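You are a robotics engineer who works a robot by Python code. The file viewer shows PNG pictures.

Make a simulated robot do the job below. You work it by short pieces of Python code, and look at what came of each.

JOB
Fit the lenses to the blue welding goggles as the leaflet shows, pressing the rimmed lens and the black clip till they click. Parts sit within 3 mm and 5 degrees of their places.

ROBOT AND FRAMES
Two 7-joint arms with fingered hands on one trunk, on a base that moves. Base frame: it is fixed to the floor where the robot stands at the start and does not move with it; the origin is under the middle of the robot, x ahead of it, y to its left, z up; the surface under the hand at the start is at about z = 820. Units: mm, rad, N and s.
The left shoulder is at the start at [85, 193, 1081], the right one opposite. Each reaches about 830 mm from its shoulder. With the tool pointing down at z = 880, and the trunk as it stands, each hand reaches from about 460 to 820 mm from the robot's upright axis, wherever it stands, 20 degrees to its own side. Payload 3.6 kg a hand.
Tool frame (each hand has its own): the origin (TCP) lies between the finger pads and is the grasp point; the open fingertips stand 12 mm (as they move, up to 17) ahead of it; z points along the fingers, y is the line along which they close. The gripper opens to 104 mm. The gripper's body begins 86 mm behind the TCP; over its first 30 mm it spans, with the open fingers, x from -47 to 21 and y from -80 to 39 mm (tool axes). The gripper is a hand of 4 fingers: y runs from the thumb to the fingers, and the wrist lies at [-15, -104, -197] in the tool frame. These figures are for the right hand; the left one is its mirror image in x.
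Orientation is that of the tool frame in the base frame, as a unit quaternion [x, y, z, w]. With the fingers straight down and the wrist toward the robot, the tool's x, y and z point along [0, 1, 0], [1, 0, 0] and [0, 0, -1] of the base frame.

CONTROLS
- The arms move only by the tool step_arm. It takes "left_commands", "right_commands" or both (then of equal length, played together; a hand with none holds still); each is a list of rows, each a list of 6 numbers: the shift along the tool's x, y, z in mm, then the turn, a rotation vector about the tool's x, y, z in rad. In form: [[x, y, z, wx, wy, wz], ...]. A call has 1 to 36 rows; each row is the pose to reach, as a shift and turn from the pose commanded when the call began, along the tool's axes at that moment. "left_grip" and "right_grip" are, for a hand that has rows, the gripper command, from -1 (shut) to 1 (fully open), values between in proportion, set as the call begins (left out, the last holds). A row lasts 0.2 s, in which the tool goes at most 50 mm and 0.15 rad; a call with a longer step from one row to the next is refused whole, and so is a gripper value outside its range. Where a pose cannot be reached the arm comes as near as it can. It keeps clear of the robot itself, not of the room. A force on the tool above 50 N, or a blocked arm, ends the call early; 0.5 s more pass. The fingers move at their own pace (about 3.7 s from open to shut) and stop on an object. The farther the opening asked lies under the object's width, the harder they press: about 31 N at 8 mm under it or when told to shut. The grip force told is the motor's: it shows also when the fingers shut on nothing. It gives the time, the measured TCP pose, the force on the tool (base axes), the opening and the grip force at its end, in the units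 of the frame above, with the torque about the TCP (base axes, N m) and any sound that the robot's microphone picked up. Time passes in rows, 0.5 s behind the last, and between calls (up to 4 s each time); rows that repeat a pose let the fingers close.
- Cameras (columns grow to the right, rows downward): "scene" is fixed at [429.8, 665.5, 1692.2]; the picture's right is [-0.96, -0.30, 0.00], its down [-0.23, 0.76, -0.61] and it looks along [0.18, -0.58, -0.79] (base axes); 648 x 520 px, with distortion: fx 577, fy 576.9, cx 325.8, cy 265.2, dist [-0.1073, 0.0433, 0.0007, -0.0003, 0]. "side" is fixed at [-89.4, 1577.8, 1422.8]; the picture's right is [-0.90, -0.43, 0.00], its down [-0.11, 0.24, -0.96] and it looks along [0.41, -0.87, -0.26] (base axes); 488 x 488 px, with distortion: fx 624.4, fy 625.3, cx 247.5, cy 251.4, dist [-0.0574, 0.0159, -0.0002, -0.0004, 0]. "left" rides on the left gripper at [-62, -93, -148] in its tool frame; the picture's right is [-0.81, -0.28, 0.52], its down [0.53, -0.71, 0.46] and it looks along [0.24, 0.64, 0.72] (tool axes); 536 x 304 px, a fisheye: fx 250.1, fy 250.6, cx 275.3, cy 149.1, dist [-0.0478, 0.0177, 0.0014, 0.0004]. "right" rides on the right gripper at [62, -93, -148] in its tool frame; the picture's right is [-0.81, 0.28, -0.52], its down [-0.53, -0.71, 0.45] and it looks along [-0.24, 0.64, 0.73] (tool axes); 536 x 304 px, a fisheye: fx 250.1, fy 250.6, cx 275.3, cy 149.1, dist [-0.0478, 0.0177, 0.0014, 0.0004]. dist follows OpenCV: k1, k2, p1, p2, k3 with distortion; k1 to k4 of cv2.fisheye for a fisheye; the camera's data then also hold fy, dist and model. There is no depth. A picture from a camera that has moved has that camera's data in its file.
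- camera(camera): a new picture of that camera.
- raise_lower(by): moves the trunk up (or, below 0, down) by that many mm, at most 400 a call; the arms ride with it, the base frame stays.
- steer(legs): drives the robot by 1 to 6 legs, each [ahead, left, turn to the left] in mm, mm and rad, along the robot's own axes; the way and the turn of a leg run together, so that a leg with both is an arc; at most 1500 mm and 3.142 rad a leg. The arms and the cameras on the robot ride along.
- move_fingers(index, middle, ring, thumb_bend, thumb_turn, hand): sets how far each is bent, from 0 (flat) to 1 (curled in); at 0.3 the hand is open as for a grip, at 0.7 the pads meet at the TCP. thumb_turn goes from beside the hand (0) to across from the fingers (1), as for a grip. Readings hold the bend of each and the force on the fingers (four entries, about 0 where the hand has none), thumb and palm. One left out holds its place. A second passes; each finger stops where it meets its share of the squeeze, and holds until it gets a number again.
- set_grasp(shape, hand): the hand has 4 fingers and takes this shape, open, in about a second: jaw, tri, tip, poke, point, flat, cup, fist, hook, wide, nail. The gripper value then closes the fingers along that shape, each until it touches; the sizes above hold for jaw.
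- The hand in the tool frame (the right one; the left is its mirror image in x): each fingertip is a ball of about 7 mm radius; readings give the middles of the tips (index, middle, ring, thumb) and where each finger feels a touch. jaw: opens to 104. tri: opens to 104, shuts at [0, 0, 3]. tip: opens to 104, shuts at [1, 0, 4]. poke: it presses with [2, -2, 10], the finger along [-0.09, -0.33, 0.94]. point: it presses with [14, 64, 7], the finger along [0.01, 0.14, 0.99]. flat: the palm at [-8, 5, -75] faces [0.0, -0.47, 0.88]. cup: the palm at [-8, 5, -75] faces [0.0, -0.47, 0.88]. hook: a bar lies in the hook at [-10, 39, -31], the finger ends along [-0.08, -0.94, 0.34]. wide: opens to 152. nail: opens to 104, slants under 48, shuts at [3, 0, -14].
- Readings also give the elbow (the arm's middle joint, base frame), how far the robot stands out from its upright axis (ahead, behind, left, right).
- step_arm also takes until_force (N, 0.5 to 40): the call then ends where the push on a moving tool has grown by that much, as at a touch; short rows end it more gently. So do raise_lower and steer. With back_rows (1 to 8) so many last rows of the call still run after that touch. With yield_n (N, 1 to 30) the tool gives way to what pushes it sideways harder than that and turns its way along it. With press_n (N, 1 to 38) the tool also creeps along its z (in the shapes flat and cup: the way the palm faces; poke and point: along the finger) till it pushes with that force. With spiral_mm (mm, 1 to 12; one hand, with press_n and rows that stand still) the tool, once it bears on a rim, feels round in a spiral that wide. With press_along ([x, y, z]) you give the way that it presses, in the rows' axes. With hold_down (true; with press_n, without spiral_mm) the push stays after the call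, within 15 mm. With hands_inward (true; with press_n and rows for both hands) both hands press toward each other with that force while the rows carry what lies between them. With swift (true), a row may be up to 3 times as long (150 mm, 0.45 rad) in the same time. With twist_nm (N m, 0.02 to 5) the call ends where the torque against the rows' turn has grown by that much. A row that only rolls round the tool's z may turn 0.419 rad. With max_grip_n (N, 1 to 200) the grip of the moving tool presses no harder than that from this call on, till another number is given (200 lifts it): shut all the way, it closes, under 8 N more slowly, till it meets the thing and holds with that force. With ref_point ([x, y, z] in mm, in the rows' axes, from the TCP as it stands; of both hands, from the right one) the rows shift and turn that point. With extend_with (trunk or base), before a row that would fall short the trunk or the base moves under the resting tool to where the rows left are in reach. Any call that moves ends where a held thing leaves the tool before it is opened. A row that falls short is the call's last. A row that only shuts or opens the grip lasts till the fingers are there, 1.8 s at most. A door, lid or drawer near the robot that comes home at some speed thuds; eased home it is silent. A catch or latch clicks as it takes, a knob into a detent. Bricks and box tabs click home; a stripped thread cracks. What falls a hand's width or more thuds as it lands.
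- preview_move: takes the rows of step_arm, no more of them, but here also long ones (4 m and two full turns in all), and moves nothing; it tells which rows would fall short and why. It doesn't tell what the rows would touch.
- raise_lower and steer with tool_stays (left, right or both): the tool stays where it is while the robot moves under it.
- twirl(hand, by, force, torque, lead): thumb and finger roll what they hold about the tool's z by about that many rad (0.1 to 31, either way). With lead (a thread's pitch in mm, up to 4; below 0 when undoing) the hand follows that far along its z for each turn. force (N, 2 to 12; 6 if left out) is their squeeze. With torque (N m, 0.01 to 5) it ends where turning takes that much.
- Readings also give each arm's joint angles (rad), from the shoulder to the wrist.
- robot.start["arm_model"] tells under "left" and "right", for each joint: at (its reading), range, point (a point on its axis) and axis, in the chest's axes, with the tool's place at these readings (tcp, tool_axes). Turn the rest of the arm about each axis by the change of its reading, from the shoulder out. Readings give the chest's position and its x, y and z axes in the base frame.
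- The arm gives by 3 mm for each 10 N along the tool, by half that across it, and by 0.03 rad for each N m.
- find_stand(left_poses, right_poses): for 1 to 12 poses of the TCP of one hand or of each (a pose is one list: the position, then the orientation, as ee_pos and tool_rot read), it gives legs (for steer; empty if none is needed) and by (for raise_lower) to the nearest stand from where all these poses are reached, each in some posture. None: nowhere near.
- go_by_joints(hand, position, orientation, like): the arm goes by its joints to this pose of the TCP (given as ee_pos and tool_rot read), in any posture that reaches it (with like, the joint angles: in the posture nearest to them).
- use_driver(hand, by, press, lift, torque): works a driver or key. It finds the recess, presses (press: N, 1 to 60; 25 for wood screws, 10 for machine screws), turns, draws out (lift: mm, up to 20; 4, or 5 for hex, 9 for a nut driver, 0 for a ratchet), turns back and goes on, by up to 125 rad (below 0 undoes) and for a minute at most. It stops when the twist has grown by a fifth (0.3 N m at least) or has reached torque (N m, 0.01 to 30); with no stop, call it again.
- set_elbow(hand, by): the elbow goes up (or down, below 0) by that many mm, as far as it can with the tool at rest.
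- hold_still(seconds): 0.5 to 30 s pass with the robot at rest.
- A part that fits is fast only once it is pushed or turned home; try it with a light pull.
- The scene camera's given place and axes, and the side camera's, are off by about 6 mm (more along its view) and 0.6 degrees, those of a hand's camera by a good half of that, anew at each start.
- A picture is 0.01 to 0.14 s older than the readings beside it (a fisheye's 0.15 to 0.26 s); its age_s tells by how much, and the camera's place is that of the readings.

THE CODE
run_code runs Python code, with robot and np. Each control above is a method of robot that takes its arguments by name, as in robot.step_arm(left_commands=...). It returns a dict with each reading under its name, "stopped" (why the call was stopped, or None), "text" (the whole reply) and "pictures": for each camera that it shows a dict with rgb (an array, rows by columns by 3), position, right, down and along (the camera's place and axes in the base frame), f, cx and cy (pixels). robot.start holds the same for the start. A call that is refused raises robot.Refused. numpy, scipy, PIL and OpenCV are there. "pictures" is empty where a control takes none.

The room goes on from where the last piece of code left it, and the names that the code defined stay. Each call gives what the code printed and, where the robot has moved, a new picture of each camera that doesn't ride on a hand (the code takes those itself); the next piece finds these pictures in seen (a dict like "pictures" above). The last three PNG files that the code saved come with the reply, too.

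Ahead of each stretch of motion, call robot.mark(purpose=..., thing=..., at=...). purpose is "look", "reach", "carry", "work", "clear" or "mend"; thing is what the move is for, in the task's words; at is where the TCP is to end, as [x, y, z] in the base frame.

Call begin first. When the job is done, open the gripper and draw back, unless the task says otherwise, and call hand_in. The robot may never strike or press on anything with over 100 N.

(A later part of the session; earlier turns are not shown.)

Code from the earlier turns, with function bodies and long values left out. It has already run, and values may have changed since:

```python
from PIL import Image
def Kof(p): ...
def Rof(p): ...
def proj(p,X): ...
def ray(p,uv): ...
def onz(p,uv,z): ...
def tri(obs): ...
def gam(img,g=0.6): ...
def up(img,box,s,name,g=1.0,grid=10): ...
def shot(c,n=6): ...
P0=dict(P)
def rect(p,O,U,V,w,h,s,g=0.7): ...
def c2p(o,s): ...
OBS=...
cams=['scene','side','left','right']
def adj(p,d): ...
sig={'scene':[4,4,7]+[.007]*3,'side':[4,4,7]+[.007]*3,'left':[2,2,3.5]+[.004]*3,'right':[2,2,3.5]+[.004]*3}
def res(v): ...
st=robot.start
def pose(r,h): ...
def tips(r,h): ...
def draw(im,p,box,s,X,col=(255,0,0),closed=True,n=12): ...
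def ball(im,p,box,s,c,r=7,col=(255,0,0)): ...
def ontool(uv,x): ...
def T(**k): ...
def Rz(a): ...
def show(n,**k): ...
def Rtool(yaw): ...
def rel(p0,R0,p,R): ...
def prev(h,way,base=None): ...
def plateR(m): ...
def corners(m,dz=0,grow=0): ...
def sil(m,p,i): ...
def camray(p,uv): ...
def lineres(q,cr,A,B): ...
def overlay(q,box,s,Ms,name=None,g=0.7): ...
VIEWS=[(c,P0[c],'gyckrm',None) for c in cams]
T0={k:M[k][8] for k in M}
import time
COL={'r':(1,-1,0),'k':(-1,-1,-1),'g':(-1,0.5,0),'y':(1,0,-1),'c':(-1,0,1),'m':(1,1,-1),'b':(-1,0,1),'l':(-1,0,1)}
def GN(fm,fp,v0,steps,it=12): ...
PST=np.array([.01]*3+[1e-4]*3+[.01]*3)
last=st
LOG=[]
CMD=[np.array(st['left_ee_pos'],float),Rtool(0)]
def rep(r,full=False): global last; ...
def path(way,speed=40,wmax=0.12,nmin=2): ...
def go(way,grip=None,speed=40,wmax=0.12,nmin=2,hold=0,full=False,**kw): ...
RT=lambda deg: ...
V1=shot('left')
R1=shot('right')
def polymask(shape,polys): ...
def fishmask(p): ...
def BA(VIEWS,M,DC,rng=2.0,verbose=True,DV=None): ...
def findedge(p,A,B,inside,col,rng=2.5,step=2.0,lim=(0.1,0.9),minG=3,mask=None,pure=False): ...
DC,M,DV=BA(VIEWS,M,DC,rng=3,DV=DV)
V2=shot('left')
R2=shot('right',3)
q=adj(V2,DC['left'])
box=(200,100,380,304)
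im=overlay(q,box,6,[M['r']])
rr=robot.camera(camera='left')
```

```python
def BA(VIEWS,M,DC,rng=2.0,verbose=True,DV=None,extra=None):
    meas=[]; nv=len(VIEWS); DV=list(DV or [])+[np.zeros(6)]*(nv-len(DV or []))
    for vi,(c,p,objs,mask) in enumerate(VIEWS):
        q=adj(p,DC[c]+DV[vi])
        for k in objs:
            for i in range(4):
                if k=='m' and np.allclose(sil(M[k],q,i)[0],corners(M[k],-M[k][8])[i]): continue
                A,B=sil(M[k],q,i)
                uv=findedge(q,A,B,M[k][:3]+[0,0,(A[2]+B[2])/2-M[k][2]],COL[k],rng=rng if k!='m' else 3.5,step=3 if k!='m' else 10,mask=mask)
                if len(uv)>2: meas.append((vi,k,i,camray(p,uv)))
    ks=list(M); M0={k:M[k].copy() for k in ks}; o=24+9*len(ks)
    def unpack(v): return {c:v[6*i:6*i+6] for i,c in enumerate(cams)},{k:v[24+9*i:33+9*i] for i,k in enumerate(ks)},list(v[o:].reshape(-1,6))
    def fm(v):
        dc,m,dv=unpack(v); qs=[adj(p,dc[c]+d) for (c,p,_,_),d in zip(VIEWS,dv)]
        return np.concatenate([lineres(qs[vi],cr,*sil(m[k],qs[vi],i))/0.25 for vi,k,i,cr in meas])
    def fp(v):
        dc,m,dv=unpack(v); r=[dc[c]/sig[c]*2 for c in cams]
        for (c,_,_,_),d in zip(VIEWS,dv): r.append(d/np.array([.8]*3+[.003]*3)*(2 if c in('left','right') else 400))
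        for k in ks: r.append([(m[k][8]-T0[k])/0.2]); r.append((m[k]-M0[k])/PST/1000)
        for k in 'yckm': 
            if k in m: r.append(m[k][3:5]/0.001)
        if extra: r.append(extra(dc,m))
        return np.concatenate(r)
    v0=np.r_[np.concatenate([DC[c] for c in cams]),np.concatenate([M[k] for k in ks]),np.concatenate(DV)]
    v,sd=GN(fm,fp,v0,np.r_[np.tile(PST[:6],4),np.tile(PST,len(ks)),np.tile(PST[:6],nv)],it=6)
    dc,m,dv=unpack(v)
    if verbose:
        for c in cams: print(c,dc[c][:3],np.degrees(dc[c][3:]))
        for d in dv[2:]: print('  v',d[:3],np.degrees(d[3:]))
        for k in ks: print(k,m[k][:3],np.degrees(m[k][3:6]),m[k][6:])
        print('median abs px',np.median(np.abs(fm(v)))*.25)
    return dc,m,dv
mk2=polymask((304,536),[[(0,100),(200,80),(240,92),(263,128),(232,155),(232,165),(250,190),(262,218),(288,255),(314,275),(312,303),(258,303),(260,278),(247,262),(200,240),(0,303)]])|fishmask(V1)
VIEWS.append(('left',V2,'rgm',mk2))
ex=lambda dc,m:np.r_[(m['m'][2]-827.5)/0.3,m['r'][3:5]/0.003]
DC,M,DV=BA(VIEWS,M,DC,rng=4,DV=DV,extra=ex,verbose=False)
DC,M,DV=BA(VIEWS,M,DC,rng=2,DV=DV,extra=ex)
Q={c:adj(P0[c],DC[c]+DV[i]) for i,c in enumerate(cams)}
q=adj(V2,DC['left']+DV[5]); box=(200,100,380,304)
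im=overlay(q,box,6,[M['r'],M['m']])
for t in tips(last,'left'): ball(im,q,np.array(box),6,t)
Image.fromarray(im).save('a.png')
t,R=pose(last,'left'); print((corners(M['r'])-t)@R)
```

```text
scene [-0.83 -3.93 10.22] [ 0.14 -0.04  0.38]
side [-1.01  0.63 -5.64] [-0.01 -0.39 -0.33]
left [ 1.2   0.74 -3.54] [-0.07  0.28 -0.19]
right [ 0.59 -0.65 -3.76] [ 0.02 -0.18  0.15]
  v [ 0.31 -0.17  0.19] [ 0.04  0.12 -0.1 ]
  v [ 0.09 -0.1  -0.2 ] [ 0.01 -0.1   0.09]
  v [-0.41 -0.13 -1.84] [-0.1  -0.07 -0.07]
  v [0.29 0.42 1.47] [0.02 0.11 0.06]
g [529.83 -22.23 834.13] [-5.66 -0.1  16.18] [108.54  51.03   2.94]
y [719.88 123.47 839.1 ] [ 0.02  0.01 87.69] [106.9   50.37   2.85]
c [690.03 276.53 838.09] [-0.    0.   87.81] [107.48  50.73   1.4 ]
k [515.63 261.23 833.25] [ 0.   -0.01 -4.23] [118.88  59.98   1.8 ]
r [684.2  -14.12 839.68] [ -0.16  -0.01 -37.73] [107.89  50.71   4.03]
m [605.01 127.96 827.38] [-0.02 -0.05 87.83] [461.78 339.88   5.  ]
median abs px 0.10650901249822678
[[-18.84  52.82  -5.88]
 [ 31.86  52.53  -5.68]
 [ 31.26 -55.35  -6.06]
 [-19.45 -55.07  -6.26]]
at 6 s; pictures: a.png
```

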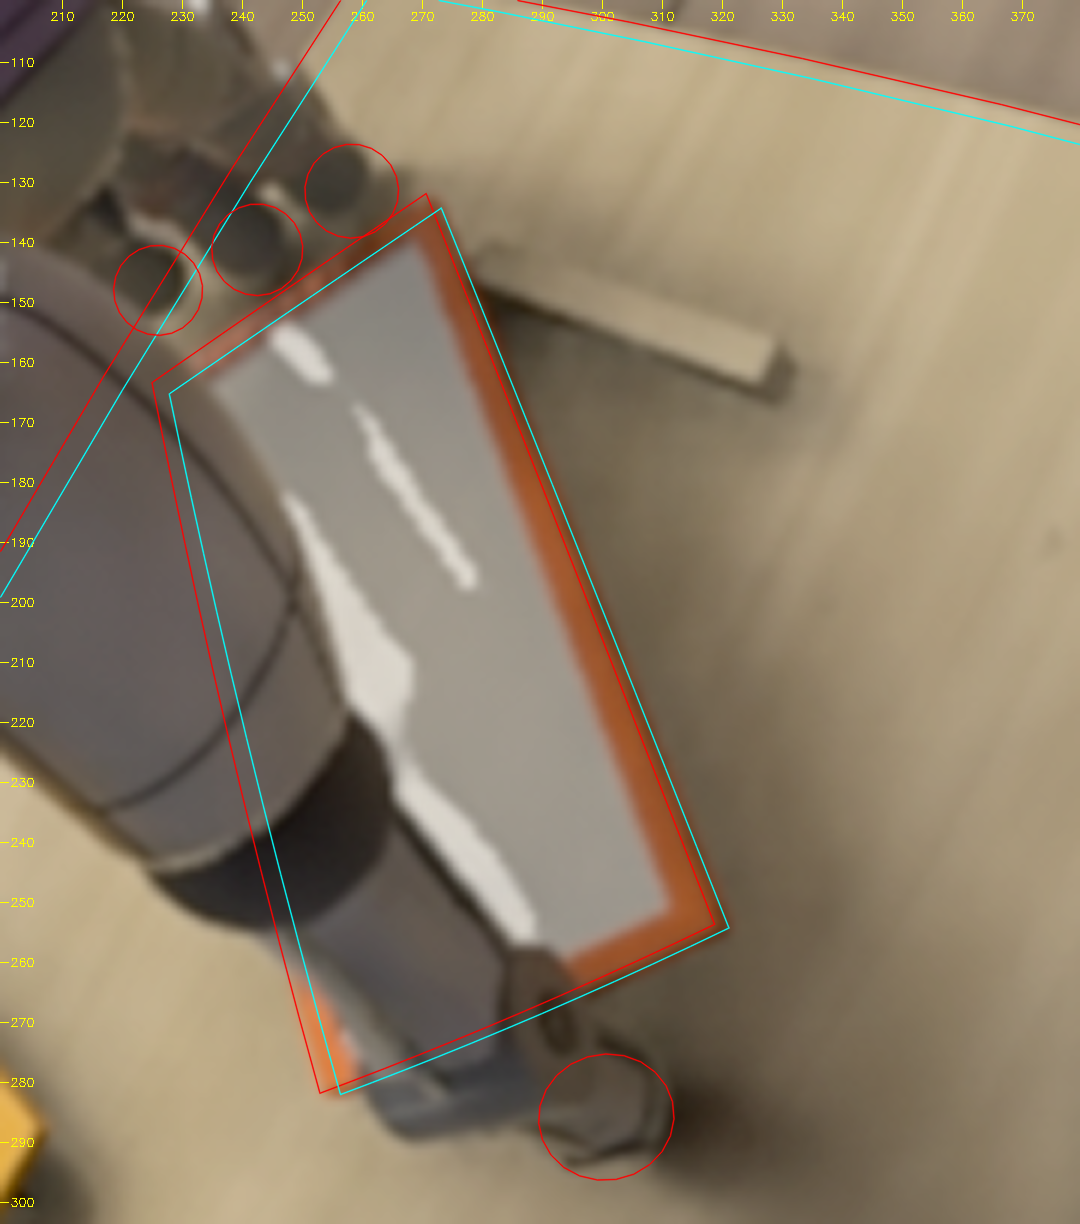

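```python
gw=lambda w:2*w/152-1
robot.mark(purpose='reach',thing='rimmed lens',at=[681,-19,842])
r=go([(CMD[0]+[0,0,7],CMD[1])],grip=gw(117),speed=15)
r=rep(robot.step_arm(left_commands=[[0]*6]*2,left_grip=gw(96),max_grip_n=6))
V3=shot('left')
q=adj(V3,DC['left']+DV[5]); box=(200,100,380,304)
im=overlay(q,box,6,[M['r']])
for t in tips(last,'left'): ball(im,q,np.array(box),6,t)
Image.fromarray(im).save('a.png')
```

```text
t 7.2 stop None pos [682.1 -19.5 841.2] yaw -37.95 z [0.002, 0.001, -1.0] F [0.3, 0.0, -0.4] w 117.4 g 6.5 ff [0.1, 0.0, 0.1, 0.0, 0.1, 0.0]
  tips [[-5.9, 63.6, -0.6], [10.8, 64.0, 0.0], [27.4, 65.0, -3.2], [0.3, -59.0, 0.5]] j [1.925, 0.25, -1.272, 1.096, 1.164, -1.033, 0.155]
   {"left joints allow a turn about the tool's z of": [0.698, -1.571]}
t 8.1 stop None pos [682.  -19.8 841.6] yaw -37.95 z [0.002, 0.001, -1.0] F [-0.1, 0.3, 0.0] w 114.1 g 6.0 ff [1.4, 0.0, 1.3, 0.0, 2.6, 0.1]
  tips [[-6.1, 61.0, 0.1], [11.2, 63.0, 0.9], [28.2, 60.3, -0.3], [0.2, -59.5, 1.1]] j [1.925, 0.248, -1.271, 1.094, 1.164, -1.033, 0.154]
   {'left_mean force': [0.41, -0.28, 0.43], 'left_touch': [[-6.1, 55.5, 0.4], None, [27.0, 55.4, 1.6], [-0.6, -52.8, 0.7]], 'right_mean force': [0.16, -0.42, 0.04], "left joints allow a turn about the tool's z of": [0.698, -1.571]}
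at 8 s; pictures: scene, side, a.png
```

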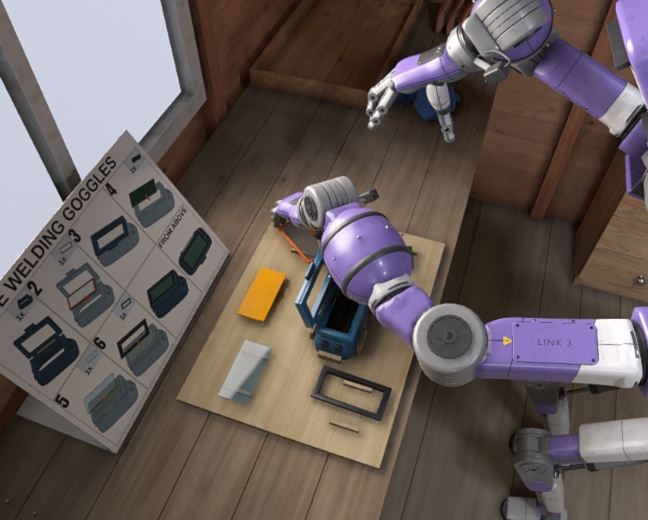

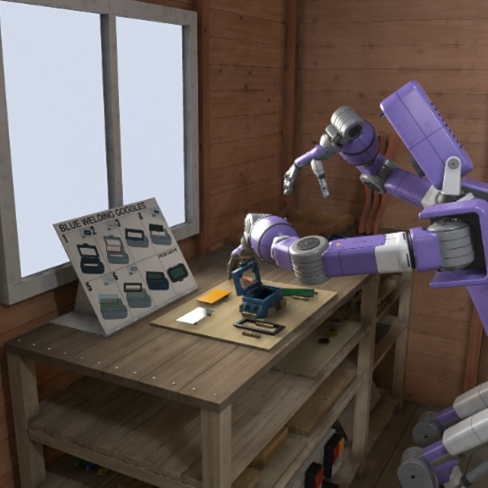

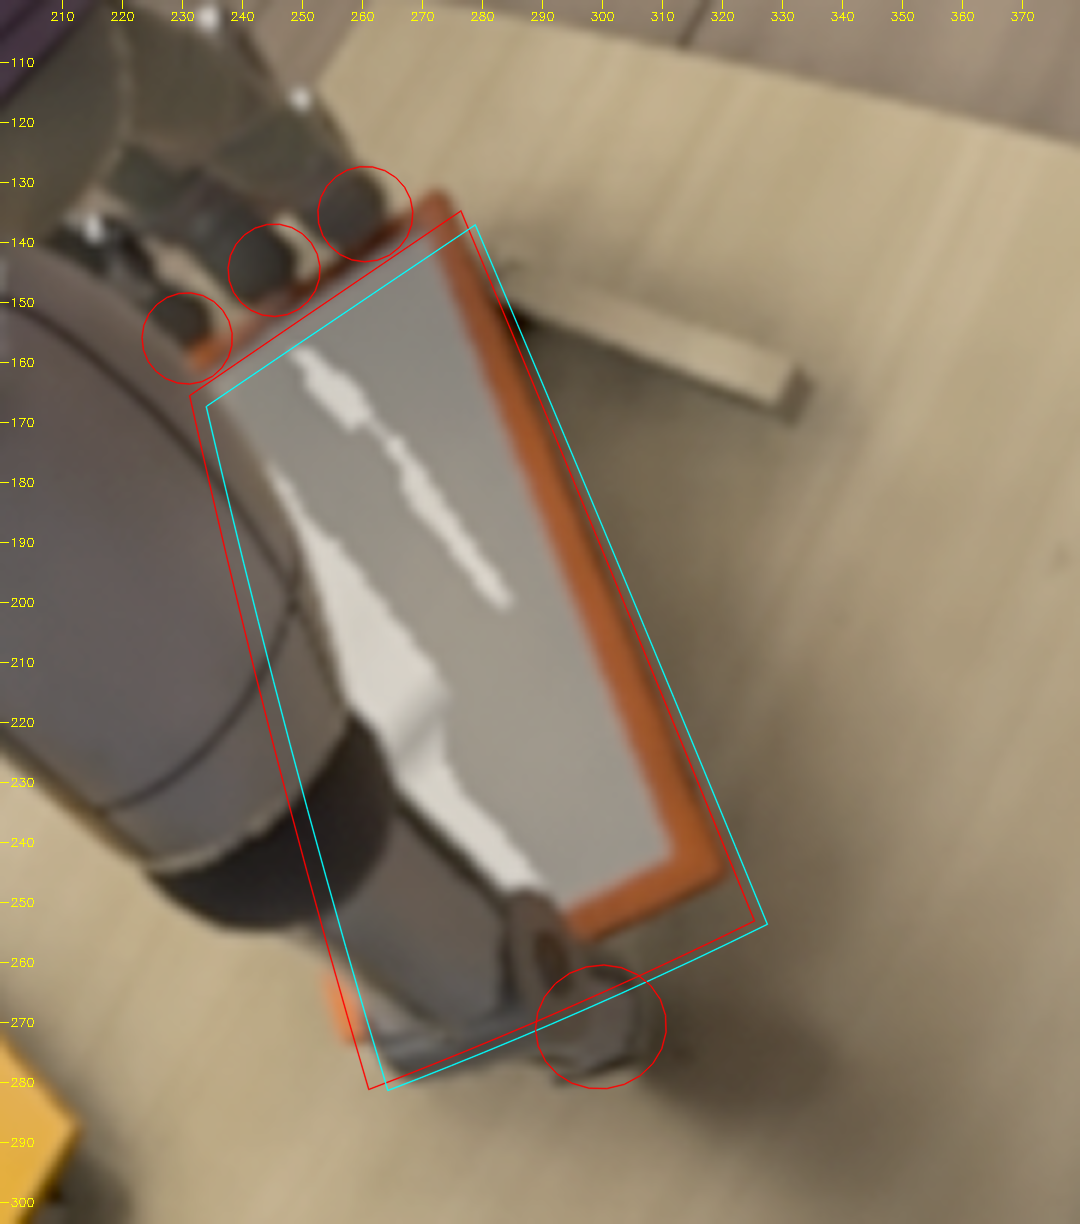

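```python
bc=np.array([T(**OBS['b'+s])[0] for s in ['+-','--','-+','++']]); print(bc,bc.mean(0))
CB=bc.mean(0); yawB=np.radians(-2.2)
Rp=RT(-92.3)
tgt=CB+[0,0,22]-Rp@[6.0,1.3,0]
robot.mark(purpose='carry',thing='rimmed lens',at=(tgt-[0,0,14]).tolist())
r=go([(CMD[0]+[0,-2,40],RT(-38)),((610,-15,912),RT(-65)),((553,55,915),RT(-88)),(tgt,Rp)],speed=30,wmax=0.11)
V4=shot('left'); R4=shot('right'); D4=shot('side',3)
up(V4['rgb'],(190,90,390,304),6,'a.png',0.6)
up(R4['rgb'],(70,80,200,215),8,'b.png',0.6);
up(D4['rgb'],(220,240,310,325),12,'c.png',0.6);
```

```text
[[593.29  66.88 872.35]
 [529.44  69.49 871.72]
 [533.29 191.61 874.68]
 [596.59 188.07 873.5 ]] [563.15 129.01 873.06]
t 10.1 stop stopped in row 9 (left hand): the held thing left the tool; the commanded pose is now the measured one pos [601.9  -6.9 912.6] yaw -68.80 z [0.002, -0.002, -1.0] F [-0.4, -0.9, 0.2] w 97.0 g 0.0 ff [0.1, 0.1, 0.1, 0.0, 0.1, 0.0]
  tips [[-5.7, 54.2, 3.3], [11.3, 55.2, 3.9], [27.1, 55.8, 0.0], [0.3, -55.2, 3.3]] j [1.953, 0.407, -1.143, 1.365, 1.508, -1.246, -0.328]
   {"left joints allow a turn about the tool's z of": [0.873, -2.094], 'stopped in row 9 (left hand)': 'the held thing left the tool; the commanded pose is now the measured one'}
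at 10 s; pictures: scene, side, a.png, b.png, c.png
```

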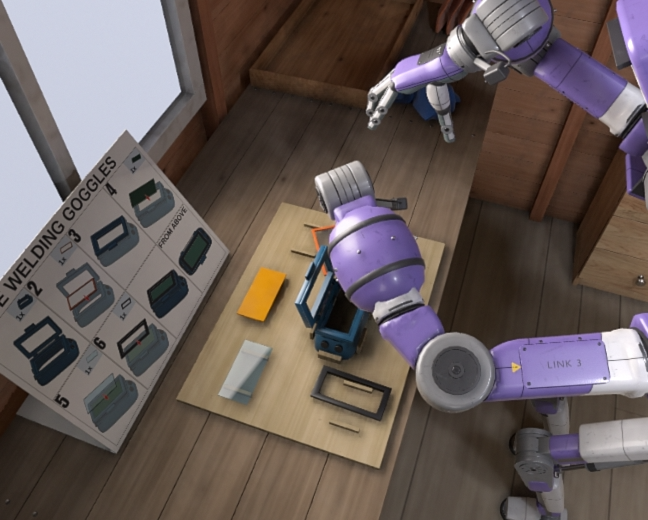

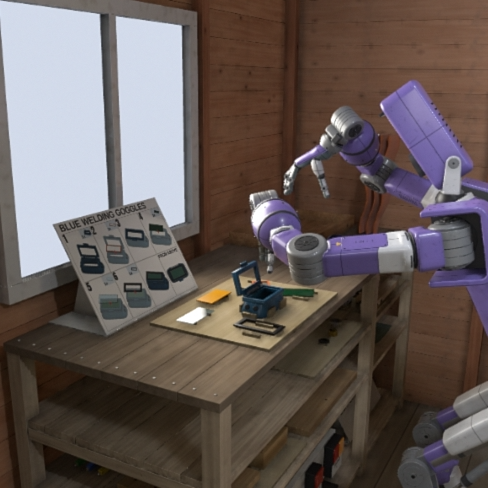

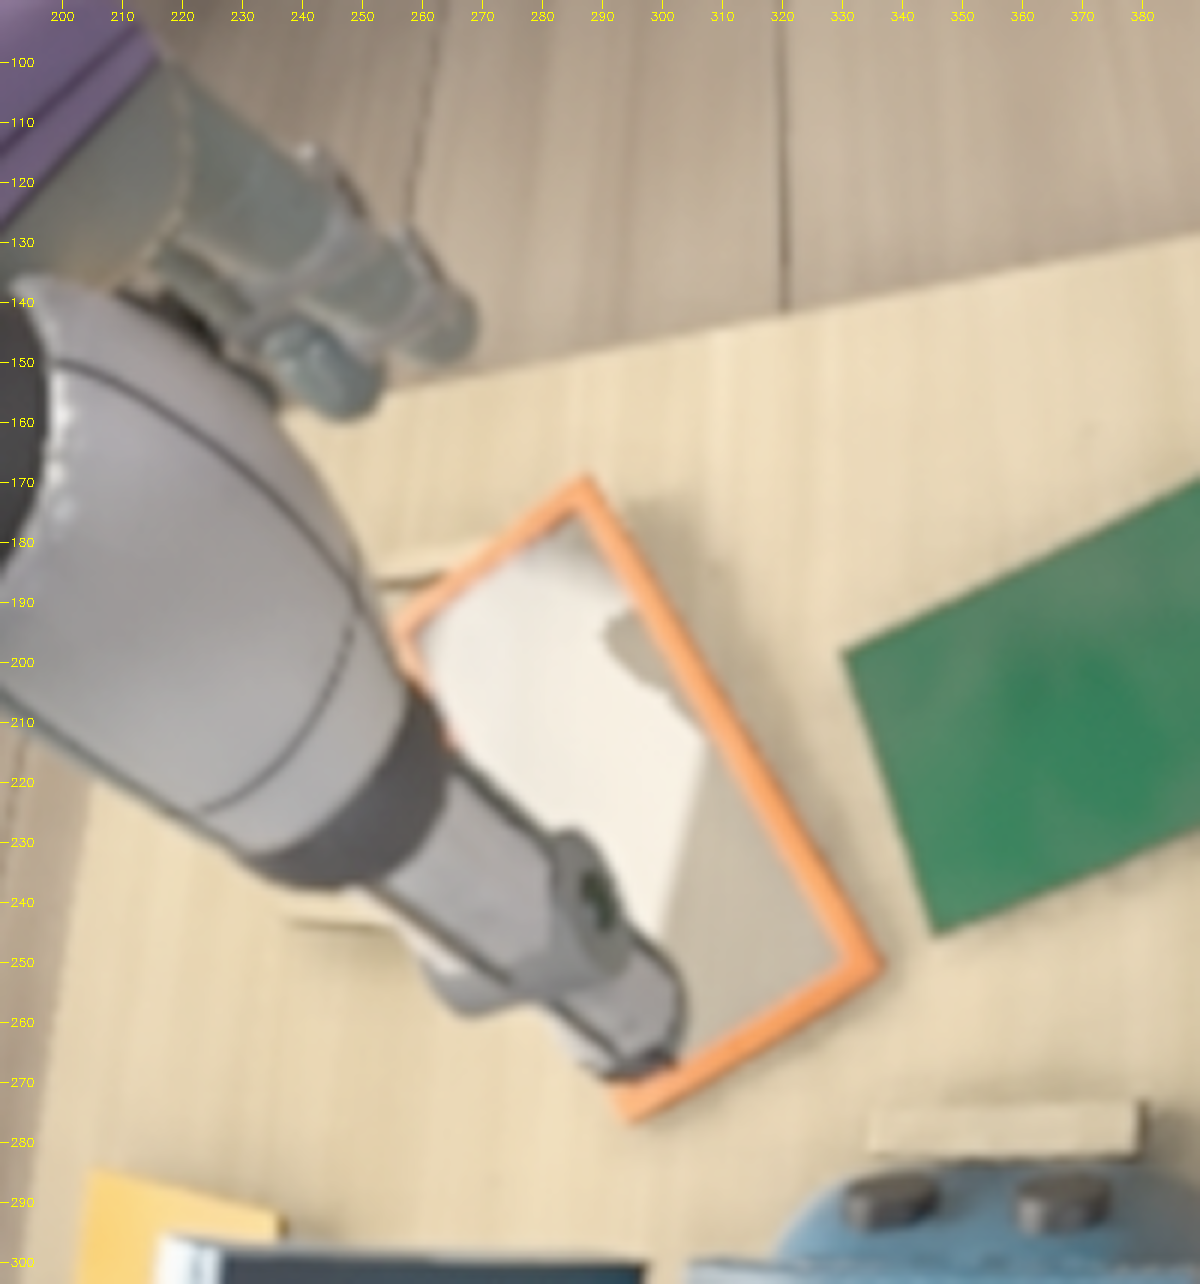

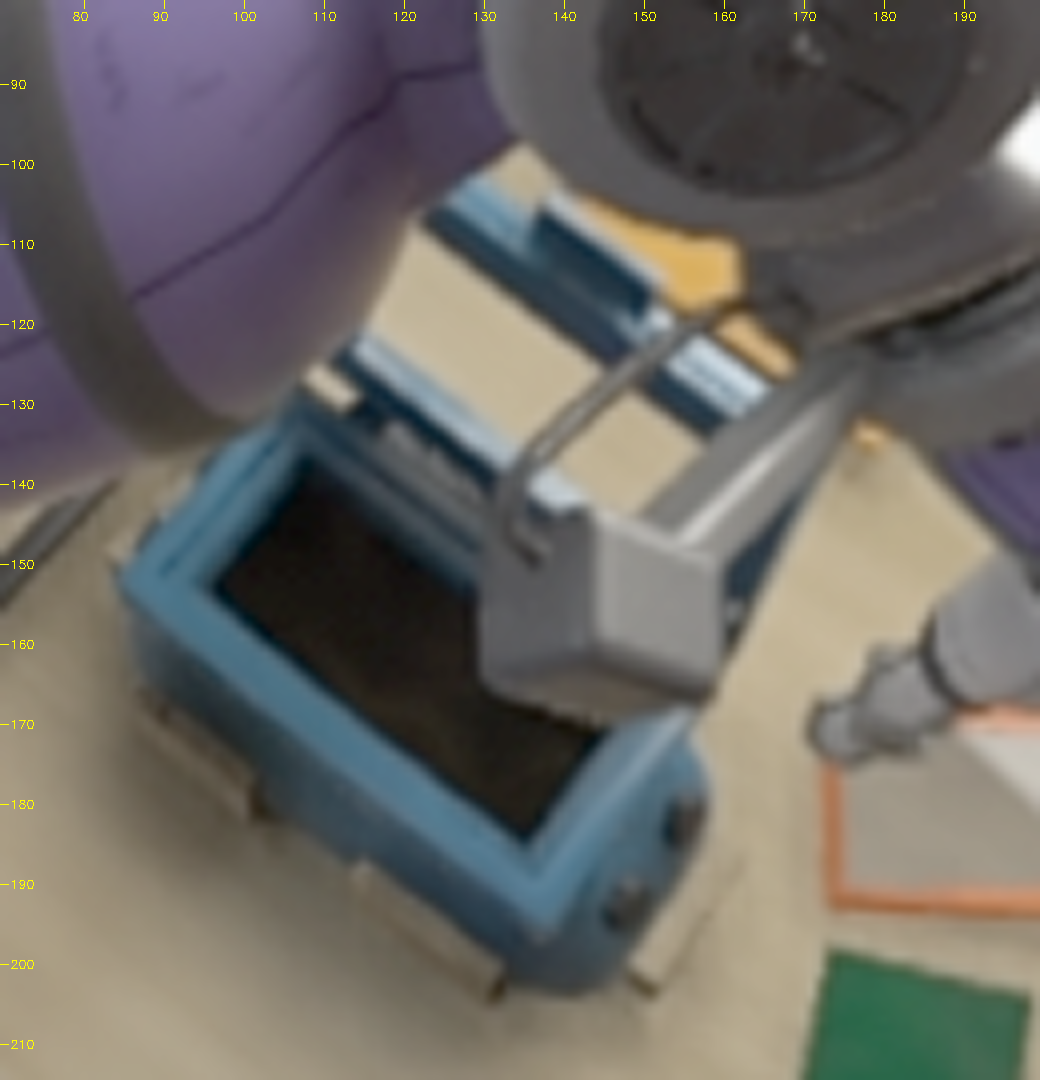

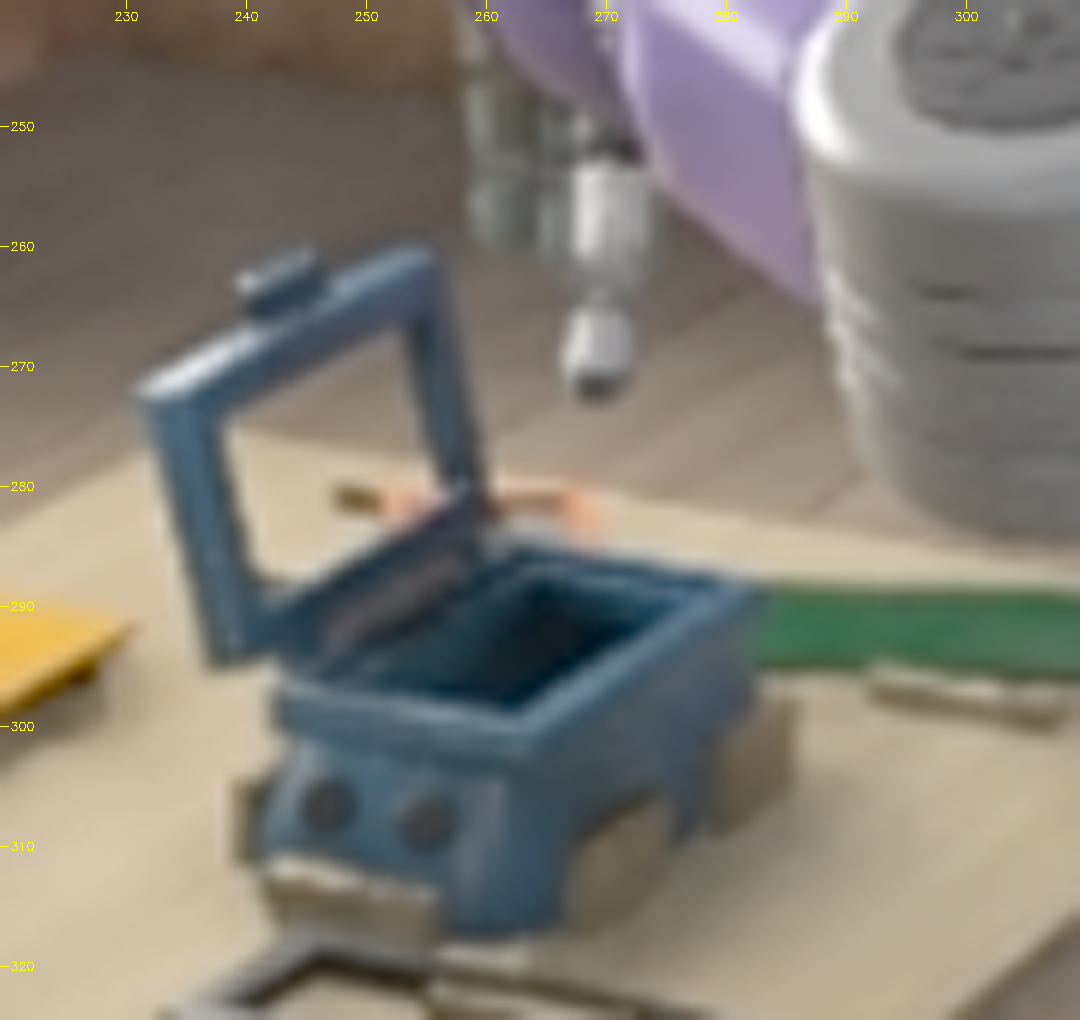

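```python
q4=adj(V4,DC['left']); A4=c2p((190,90),6); B4=c2p((70,80),8); r4=adj(R4,DC['right']+DV[3])
S4=shot('scene',2)
print(tri([(q4,A4(884,966)),(r4,B4(825,908))]))
for uv in [(587,473),(884,966),(630,1123),(385,630)]: print(onz(q4,A4(*uv),831.5),onz(q4,A4(*uv),839.5))
print('rail-',onz(adj(V2,DC['left']+DV[5]),[c2p((200,100),6)(*u) for u in [(780,335),(758,385),(490,238)]],835.5))
print('rail+',onz(q4,A4(280,915),835.5))
up(R4['rgb'],(150,140,260,270),8,'a.png',0.7);up(S4['rgb'],(270,200,370,290),10,'b.png',0.7);
```

```text
(array([589.05,  22.92, 806.3 ]), [array([-1.8, -0.5]), array([-0.8,  0.7])])
[[634.42 -72.69 831.5 ]] [[630.   -68.13 839.5 ]]
[[579.2   27.05 831.5 ]] [[576.72  28.11 839.5 ]]
[[623.33  51.09 831.5 ]] [[619.3   51.32 839.5 ]]
[[680.31 -47.4  831.5 ]] [[674.28 -43.73 839.5 ]]
rail- [[653.41 -63.58 835.5 ]
 [653.14 -56.98 835.5 ]
 [700.7  -64.98 835.5 ]]
rail+ [[698.03  11.81 835.5 ]]
at 10 s; pictures: a.png, b.png
```

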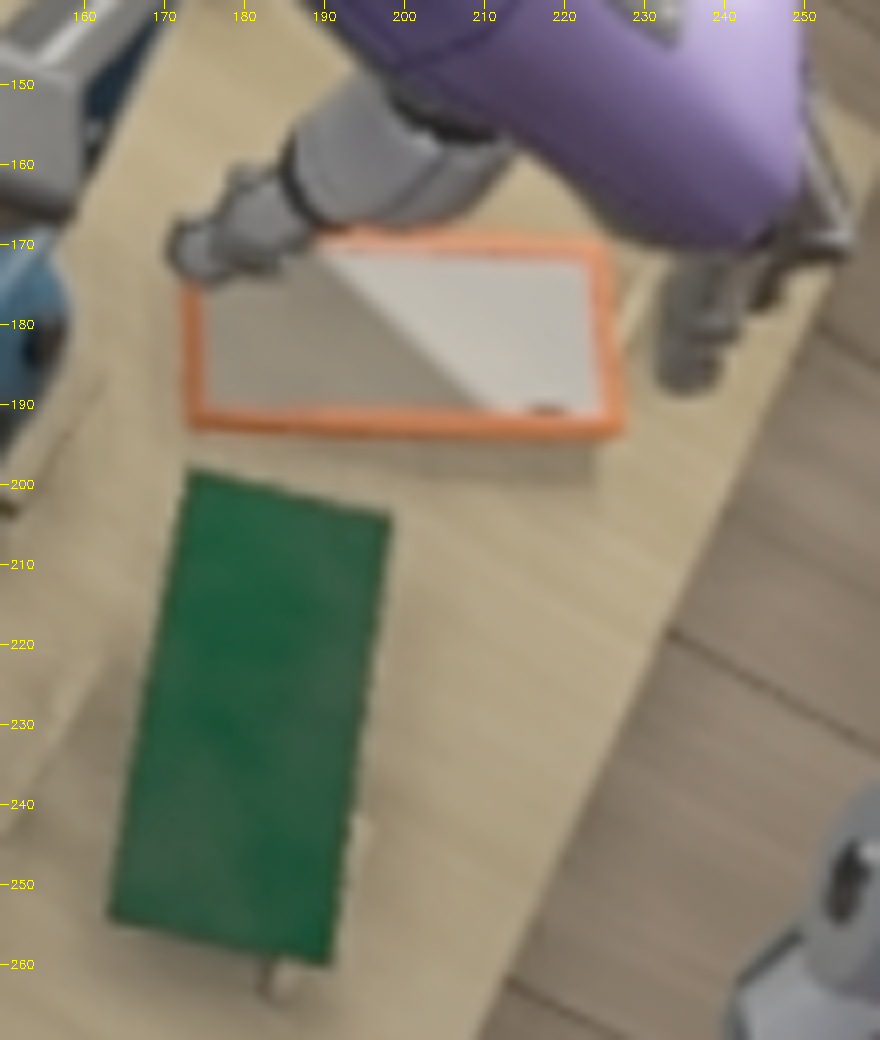

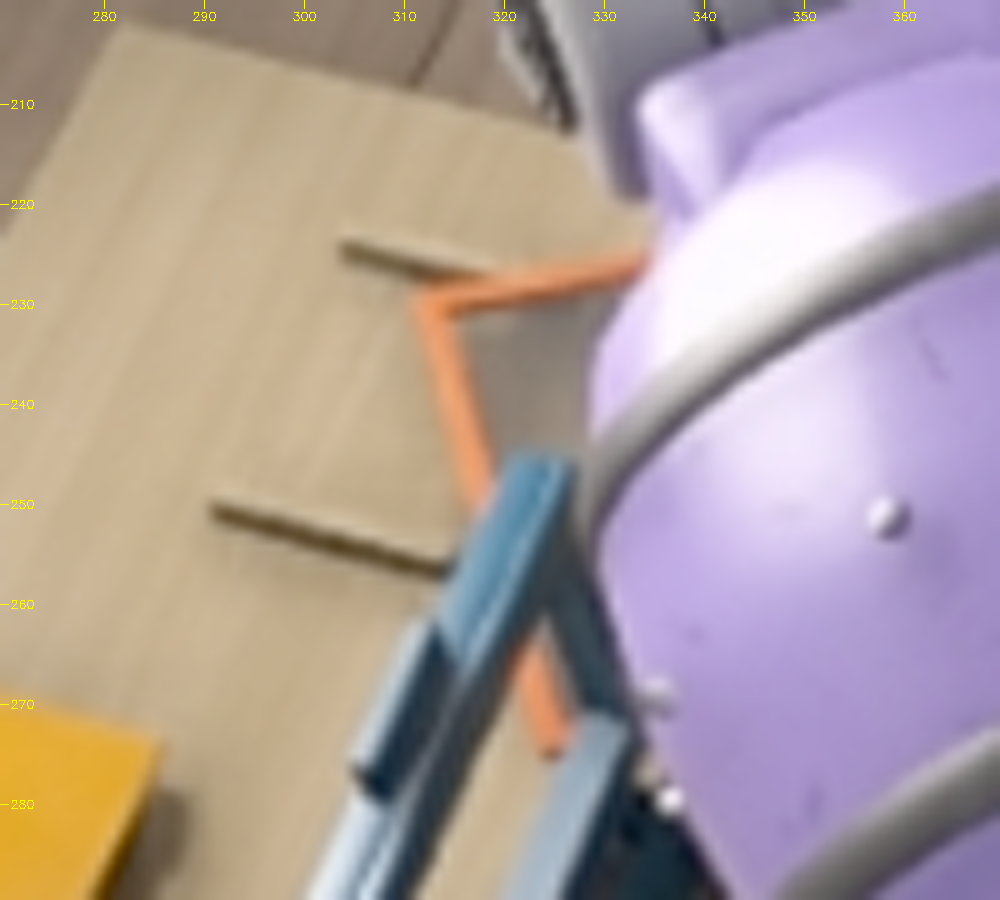

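```python
M['s']=np.array([627,-8.5,836,-0.065,-0.035,np.radians(-61),107.9,50.8,4]); T0['s']=3.5; COL['s']=COL['r']
mk4=polymask((304,536),[[(0,100),(200,80),(250,105),(274,143),(254,165),(240,165),(256,197),(266,212),(295,230),(307,260),(303,273),(285,273),(200,240),(0,303)]])|fishmask(V1)
mkr=polymask((304,536),[[(0,0),(536,0),(536,304),(240,304),(240,192),(229,190),(229,173),(222,170),(205,166),(192,170),(180,177),(168,176),(160,180),(0,180)]])|fishmask(V1)
mks=polymask((520,648),[[(334,150),(648,150),(648,520),(380,520),(380,360),(290,340),(290,300),(318,244),(327,244),(327,235),(334,225)]])
VIEWS+= [('left',V4,'sgm',mk4),('right',R4,'sg',mkr),('scene',S4,'s',mks)]
ex=lambda dc,m:np.r_[(m['m'][2]-827.5)/0.3,m['r'][3:5]/0.003,(m['r'][6:]-m['s'][6:])/0.05]
t=time.time()
DC,M,DV=BA(VIEWS,M,DC,rng=3,DV=DV,extra=ex)
print(time.time()-t,corners(M['s']))
a=overlay(adj(V4,DC['left']+DV[6]),(230,155,370,290),6,[M['s'],M['g']]);b=overlay(adj(R4,DC['right']+DV[7]),(160,140,250,230),9,[M['s'],M['g']])
Image.fromarray(np.hstack([a,b])).save('a.png')
```

```text
scene [-0.47 -3.56  8.85] [ 0.09 -0.06  0.35]
side [-1.31  0.48 -5.32] [-0.03 -0.38 -0.32]
left [ 0.67  2.03 -3.98] [-0.06  0.18 -0.22]
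right [-0.16 -1.06 -4.45] [ 0.02 -0.25  0.18]
  v [ 0.29 -0.17  0.1 ] [ 0.03  0.14 -0.1 ]
  v [ 0.07 -0.12 -0.16] [ 0.03 -0.09  0.05]
  v [-0.13  0.02 -1.92] [-0.11 -0.02 -0.07]
  v [0.58 0.51 1.35] [-0.01  0.14  0.08]
  v [-0.64 -0.03  0.27] [ 0.06 -0.17 -0.04]
  v [-0.09 -0.05 -0.08] [-0.02 -0.05  0.05]
  v [0. 0. 0.] [-0.  0.  0.]
g [529.44 -20.84 834.02] [-5.66  0.01 16.2 ] [108.59  50.98   2.97]
y [719.39 125.17 839.33] [ 0.02  0.   87.71] [106.87  50.41   2.9 ]
c [689.5  278.25 838.19] [-0.    0.   87.85] [107.39  50.77   1.41]
k [515.05 262.79 833.34] [ 0.01 -0.02 -4.16] [118.94  60.02   1.73]
r [683.7  -12.31 840.07] [ -0.14   0.01 -37.67] [107.73  51.45   3.75]
m [606.93 129.5  827.4 ] [-0.   -0.06 87.86] [462.03 335.25   5.  ]
s [630.84  -7.91 833.7 ] [ -7.33  -4.62 -62.52] [107.73  51.47   3.74]
median abs px 0.11179805769054325
7.957151412963867 [[632.55 -67.08 841.47]
 [678.19 -43.29 842.11]
 [629.13  51.25 825.94]
 [583.5   27.47 825.3 ]]
at 10 s; pictures: a.png
```

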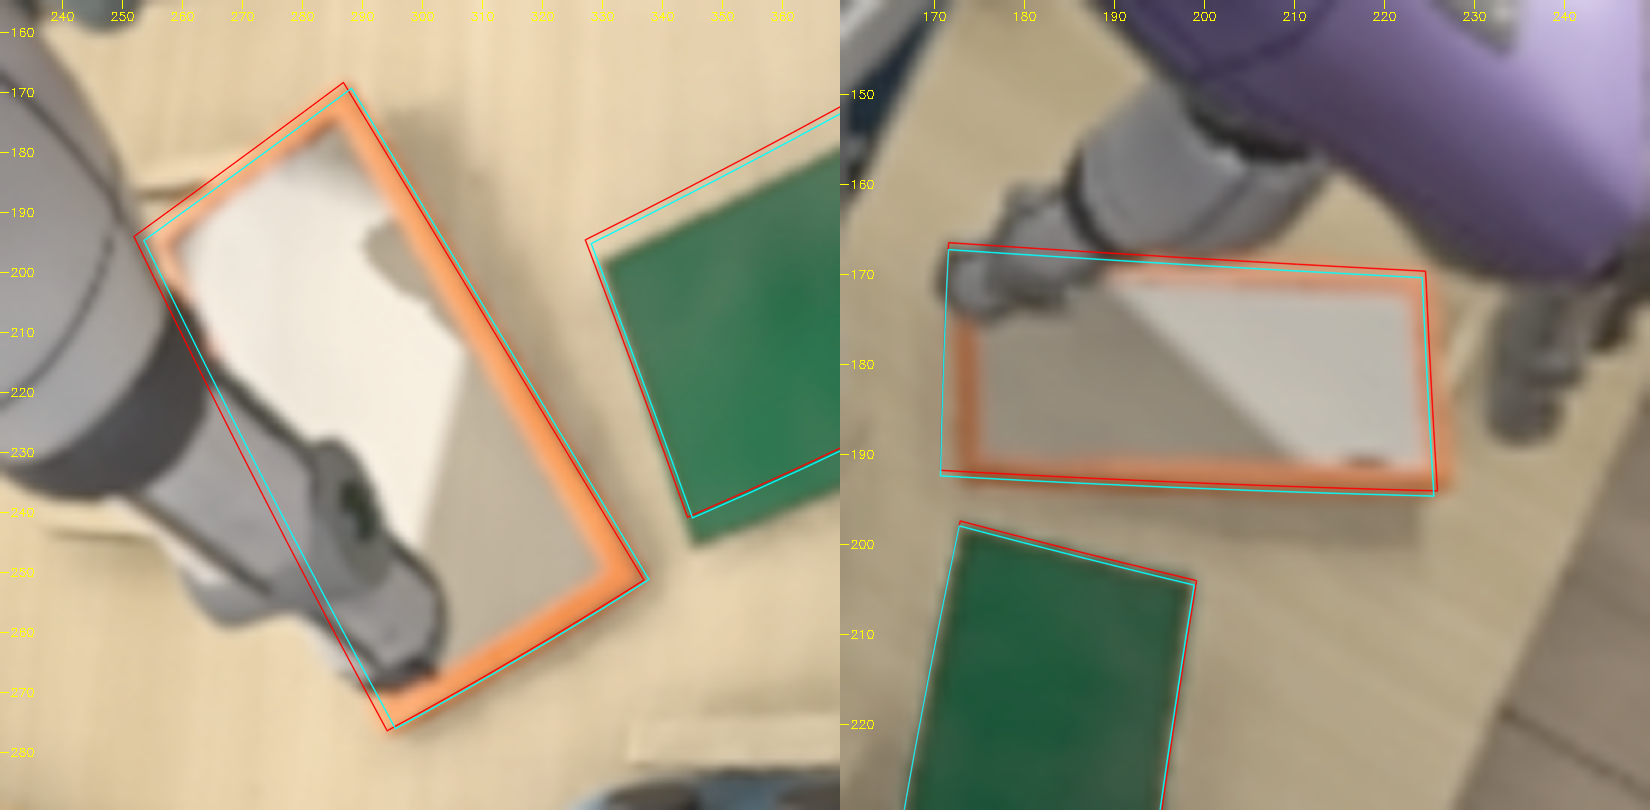

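```python
def measure(q,m,col,rng,mask=None,edges=range(4),step=2,lim=(0.1,0.9)):
    out=[]
    for i in edges:
        A,B=sil(m,q,i); uv=findedge(q,A,B,m[:3]+[0,0,(A[2]+B[2])/2-m[2]],col,rng=rng,step=step,mask=mask,lim=lim)
        if len(uv)>2: out.append((i,camray(q,uv)))
    return out
def register(p,c,objs,mask=None,rngs=(6,2),d0=None,sg=(1.5,.004)):
    d=np.zeros(6) if d0 is None else d0.copy()
    for rng in rngs:
        q=adj(p,DC[c]+d); ms=[(k,i,cr) for k in objs for i,cr in measure(q,M[k],COL[k],rng,mask,step=8 if k=='m' else 2)]
        def fm(d):
            q=adj(p,DC[c]+d); return np.concatenate([lineres(q,cr,*sil(M[k],q,i))/.25 for k,i,cr in ms])
        d,_=GN(fm,lambda d:d/np.array([sg[0]]*3+[sg[1]]*3)*2,d,PST[:6],it=8)
    print('reg',d[:3],np.degrees(d[3:]),'world',d[:3]@Rof(p),np.median(np.abs(fm(d)))*.25)
    return d
M['m'][7]=340; M['m'][0]=604.6
DV[6]=register(V4,'left','g',mk4)
M['s']=np.array([629,-11,836,-0.065,-0.035,np.radians(-61.5),107.9,50.8,4])
DC,M,DV=BA(VIEWS,M,DC,rng=3,DV=DV,extra=ex,verbose=False)
DC,M,DV=BA(VIEWS,M,DC,rng=2,DV=DV,extra=ex)
print(corners(M['s']))
a=overlay(adj(V4,DC['left']+DV[6]),(230,155,370,290),6,[M['s'],M['g']]);b=overlay(adj(R4,DC['right']+DV[7]),(160,140,250,230),9,[M['s'],M['g']])
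Image.fromarray(np.hstack([a,b])).save('a.png')
overlay(adj(V4,DC['left']+DV[6]),(150,60,536,304),3.5,[M['s'],M['g'],M['m'],M['y']],'b.png');
t,R=pose(last,'left'); print((V4['position']-t)@R)
```

```text
reg [-0.47 -0.14  2.74] [-0.06 -0.22 -0.22] world [ 1.63 -1.51 -1.67] 0.5024755060829054
scene [-1.1  -4.01  7.47] [ 0.04 -0.08  0.37]
side [-1.26  1.34 -7.23] [-0.   -0.42 -0.28]
left [-0.26  2.63 -3.23] [-0.03  0.15 -0.25]
right [-0.66 -1.6  -4.32] [ 0.05 -0.26  0.19]
  v [ 0.24 -0.27 -0.  ] [ 0.05  0.14 -0.09]
  v [-0.01 -0.2  -0.15] [ 0.03 -0.08  0.08]
  v [-0.15  0.16 -2.28] [-0.1  -0.01 -0.01]
  v [0.54 0.62 1.01] [0.   0.16 0.14]
  v [-0.68 -0.08  1.1 ] [ 0.03 -0.2  -0.19]
  v [-0.1  -0.05 -0.07] [-0.   -0.07  0.03]
  v [0. 0. 0.] [-0.  0.  0.]
g [530.1  -19.81 834.11] [-5.84 -0.1  16.13] [108.95  51.02   2.94]
y [720.37 126.13 839.24] [ 0.02  0.01 87.65] [107.03  50.46   2.86]
c [690.48 279.29 838.21] [-0.    0.   87.81] [107.62  50.85   1.4 ]
k [515.81 263.88 833.37] [ 0.01 -0.02 -4.15] [119.06  60.03   1.79]
r [684.75 -11.54 839.68] [ -0.11   0.04 -37.69] [108.05  51.21   3.75]
m [604.15 130.74 827.41] [-0.01 -0.07 87.81] [462.17 342.85   5.  ]
s [633.56  -9.03 829.66] [-10.04  -3.92 -63.07] [108.06  51.22   3.74]
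median abs px 0.10815177765450312
[[634.84 -67.88 840.18]
 [680.54 -44.76 839.24]
 [632.28  49.81 819.14]
 [586.58  26.69 820.08]]
[ -62.5   -90.39 -146.11]
at 10 s; pictures: a.png, b.png
```

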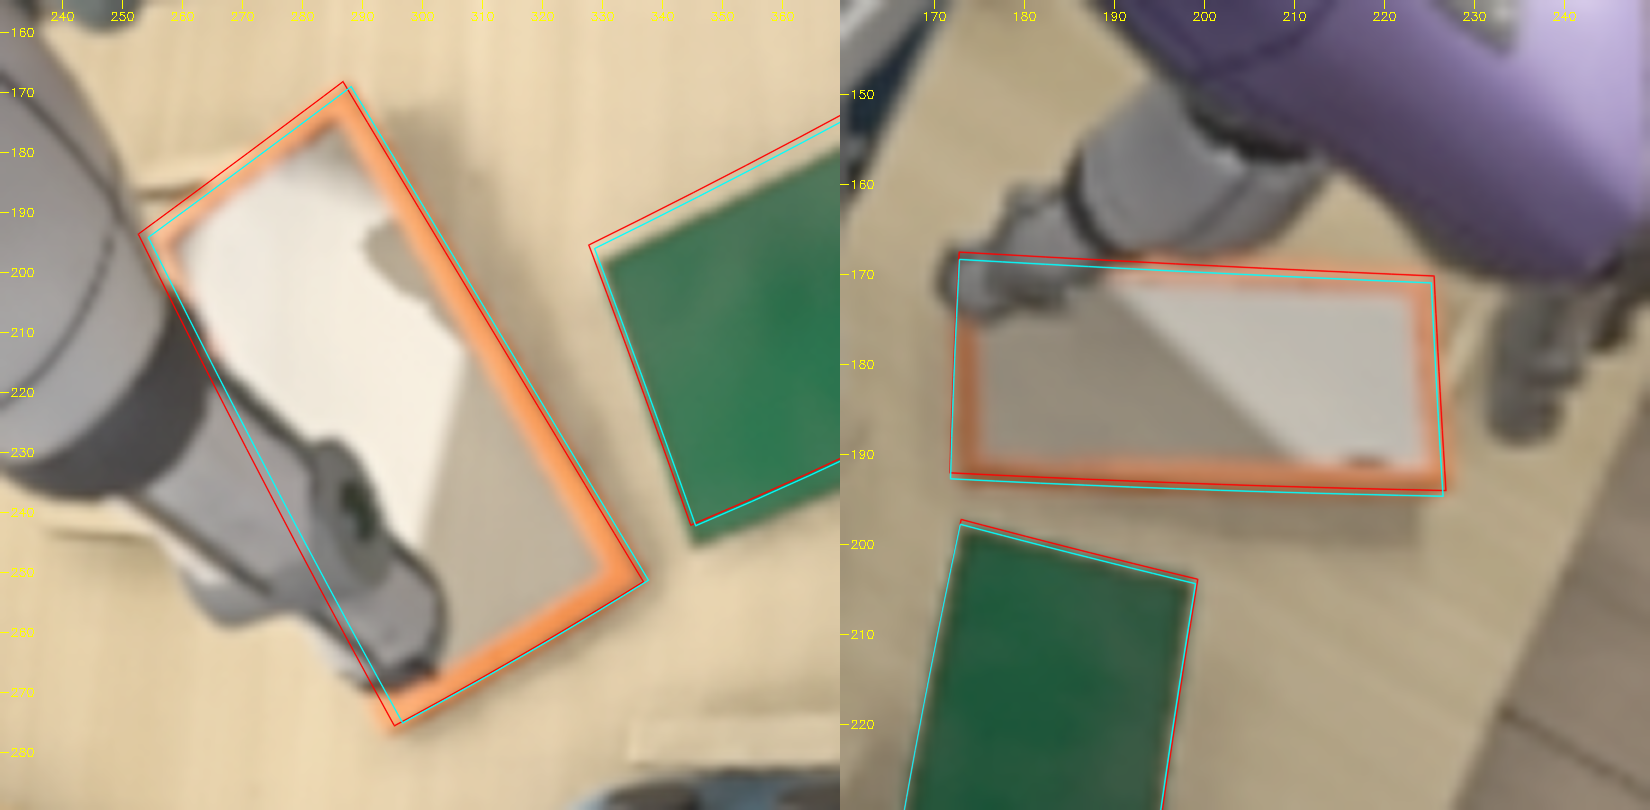

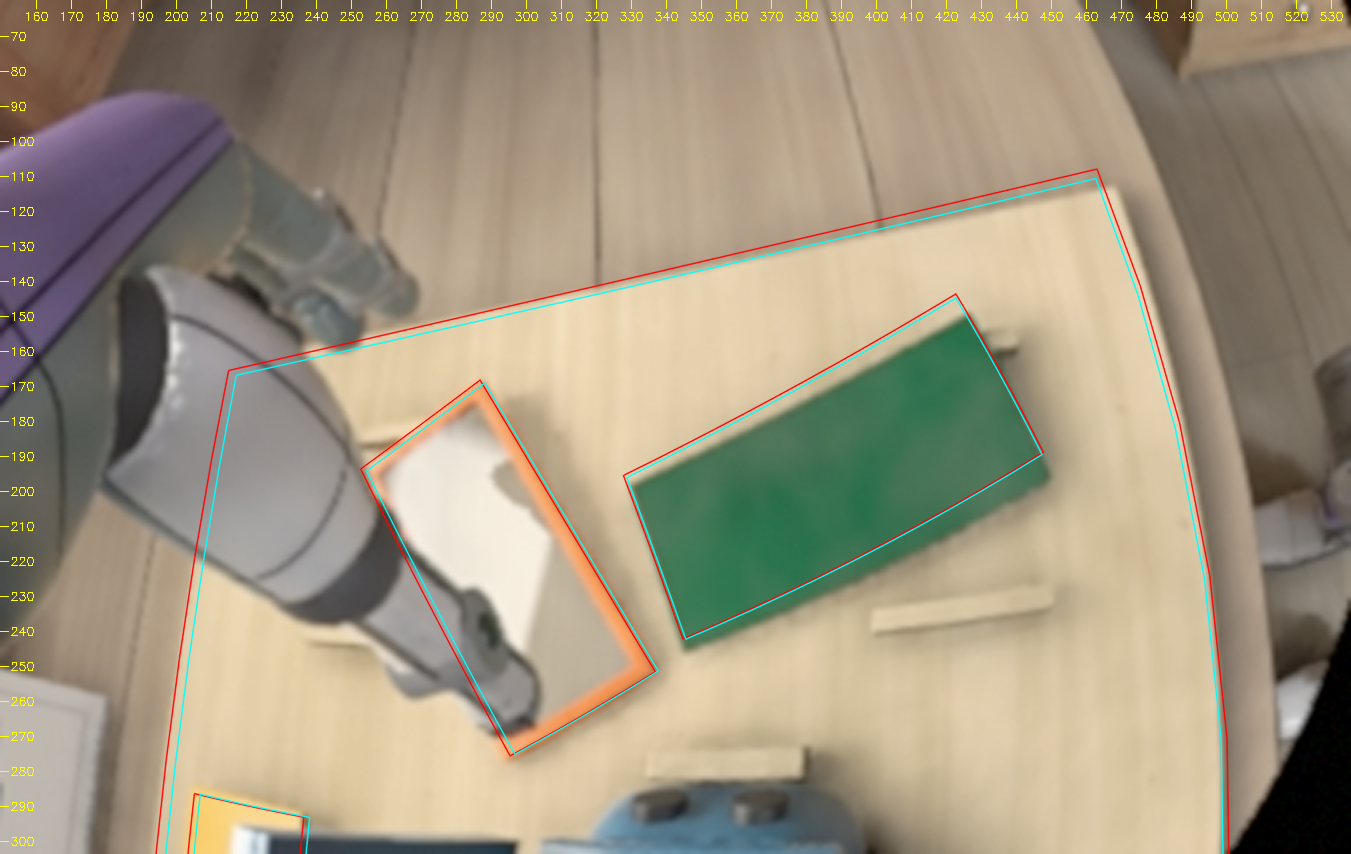

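```python
rr=robot.camera(camera='left'); print([k for k in rr], rr['pictures']['left']['age_s'])
V4b=shot('left'); print(V4['position'],V4b['position'],V4['right'],V4b['right'],V4['std'],V4b['std'],np.abs(V4b['rgbf']-V4['rgbf']).mean())
DC={'scene':np.r_[-0.83,-3.93,10.22,np.radians([0.14,-0.04,0.38])],'side':np.r_[-1.01,.63,-5.64,np.radians([-.01,-.39,-.33])],'left':np.r_[1.2,.74,-3.54,np.radians([-.07,.28,-.19])],'right':np.r_[.59,-.65,-3.76,np.radians([.02,-.18,.15])]}
for k in M: M[k][1]-=2.6
M['m'][7]=340; M['m'][0]=605
overlay(adj(V4b,DC['left']),(150,60,536,304),3.5,[M['g'],M['m'],M['y']],'b.png');
```

```text
['stopped', 'text', 'taken', 'pictures'] 0.211
[ 510.6   55.  1058.4] [ 510.6   55.  1058.4] [-0.85 -0.04 -0.52] [-0.85 -0.04 -0.52] 5.990077935083587 2.7245580018323143 0.6674702829056472
at 10 s; pictures: b.png
```

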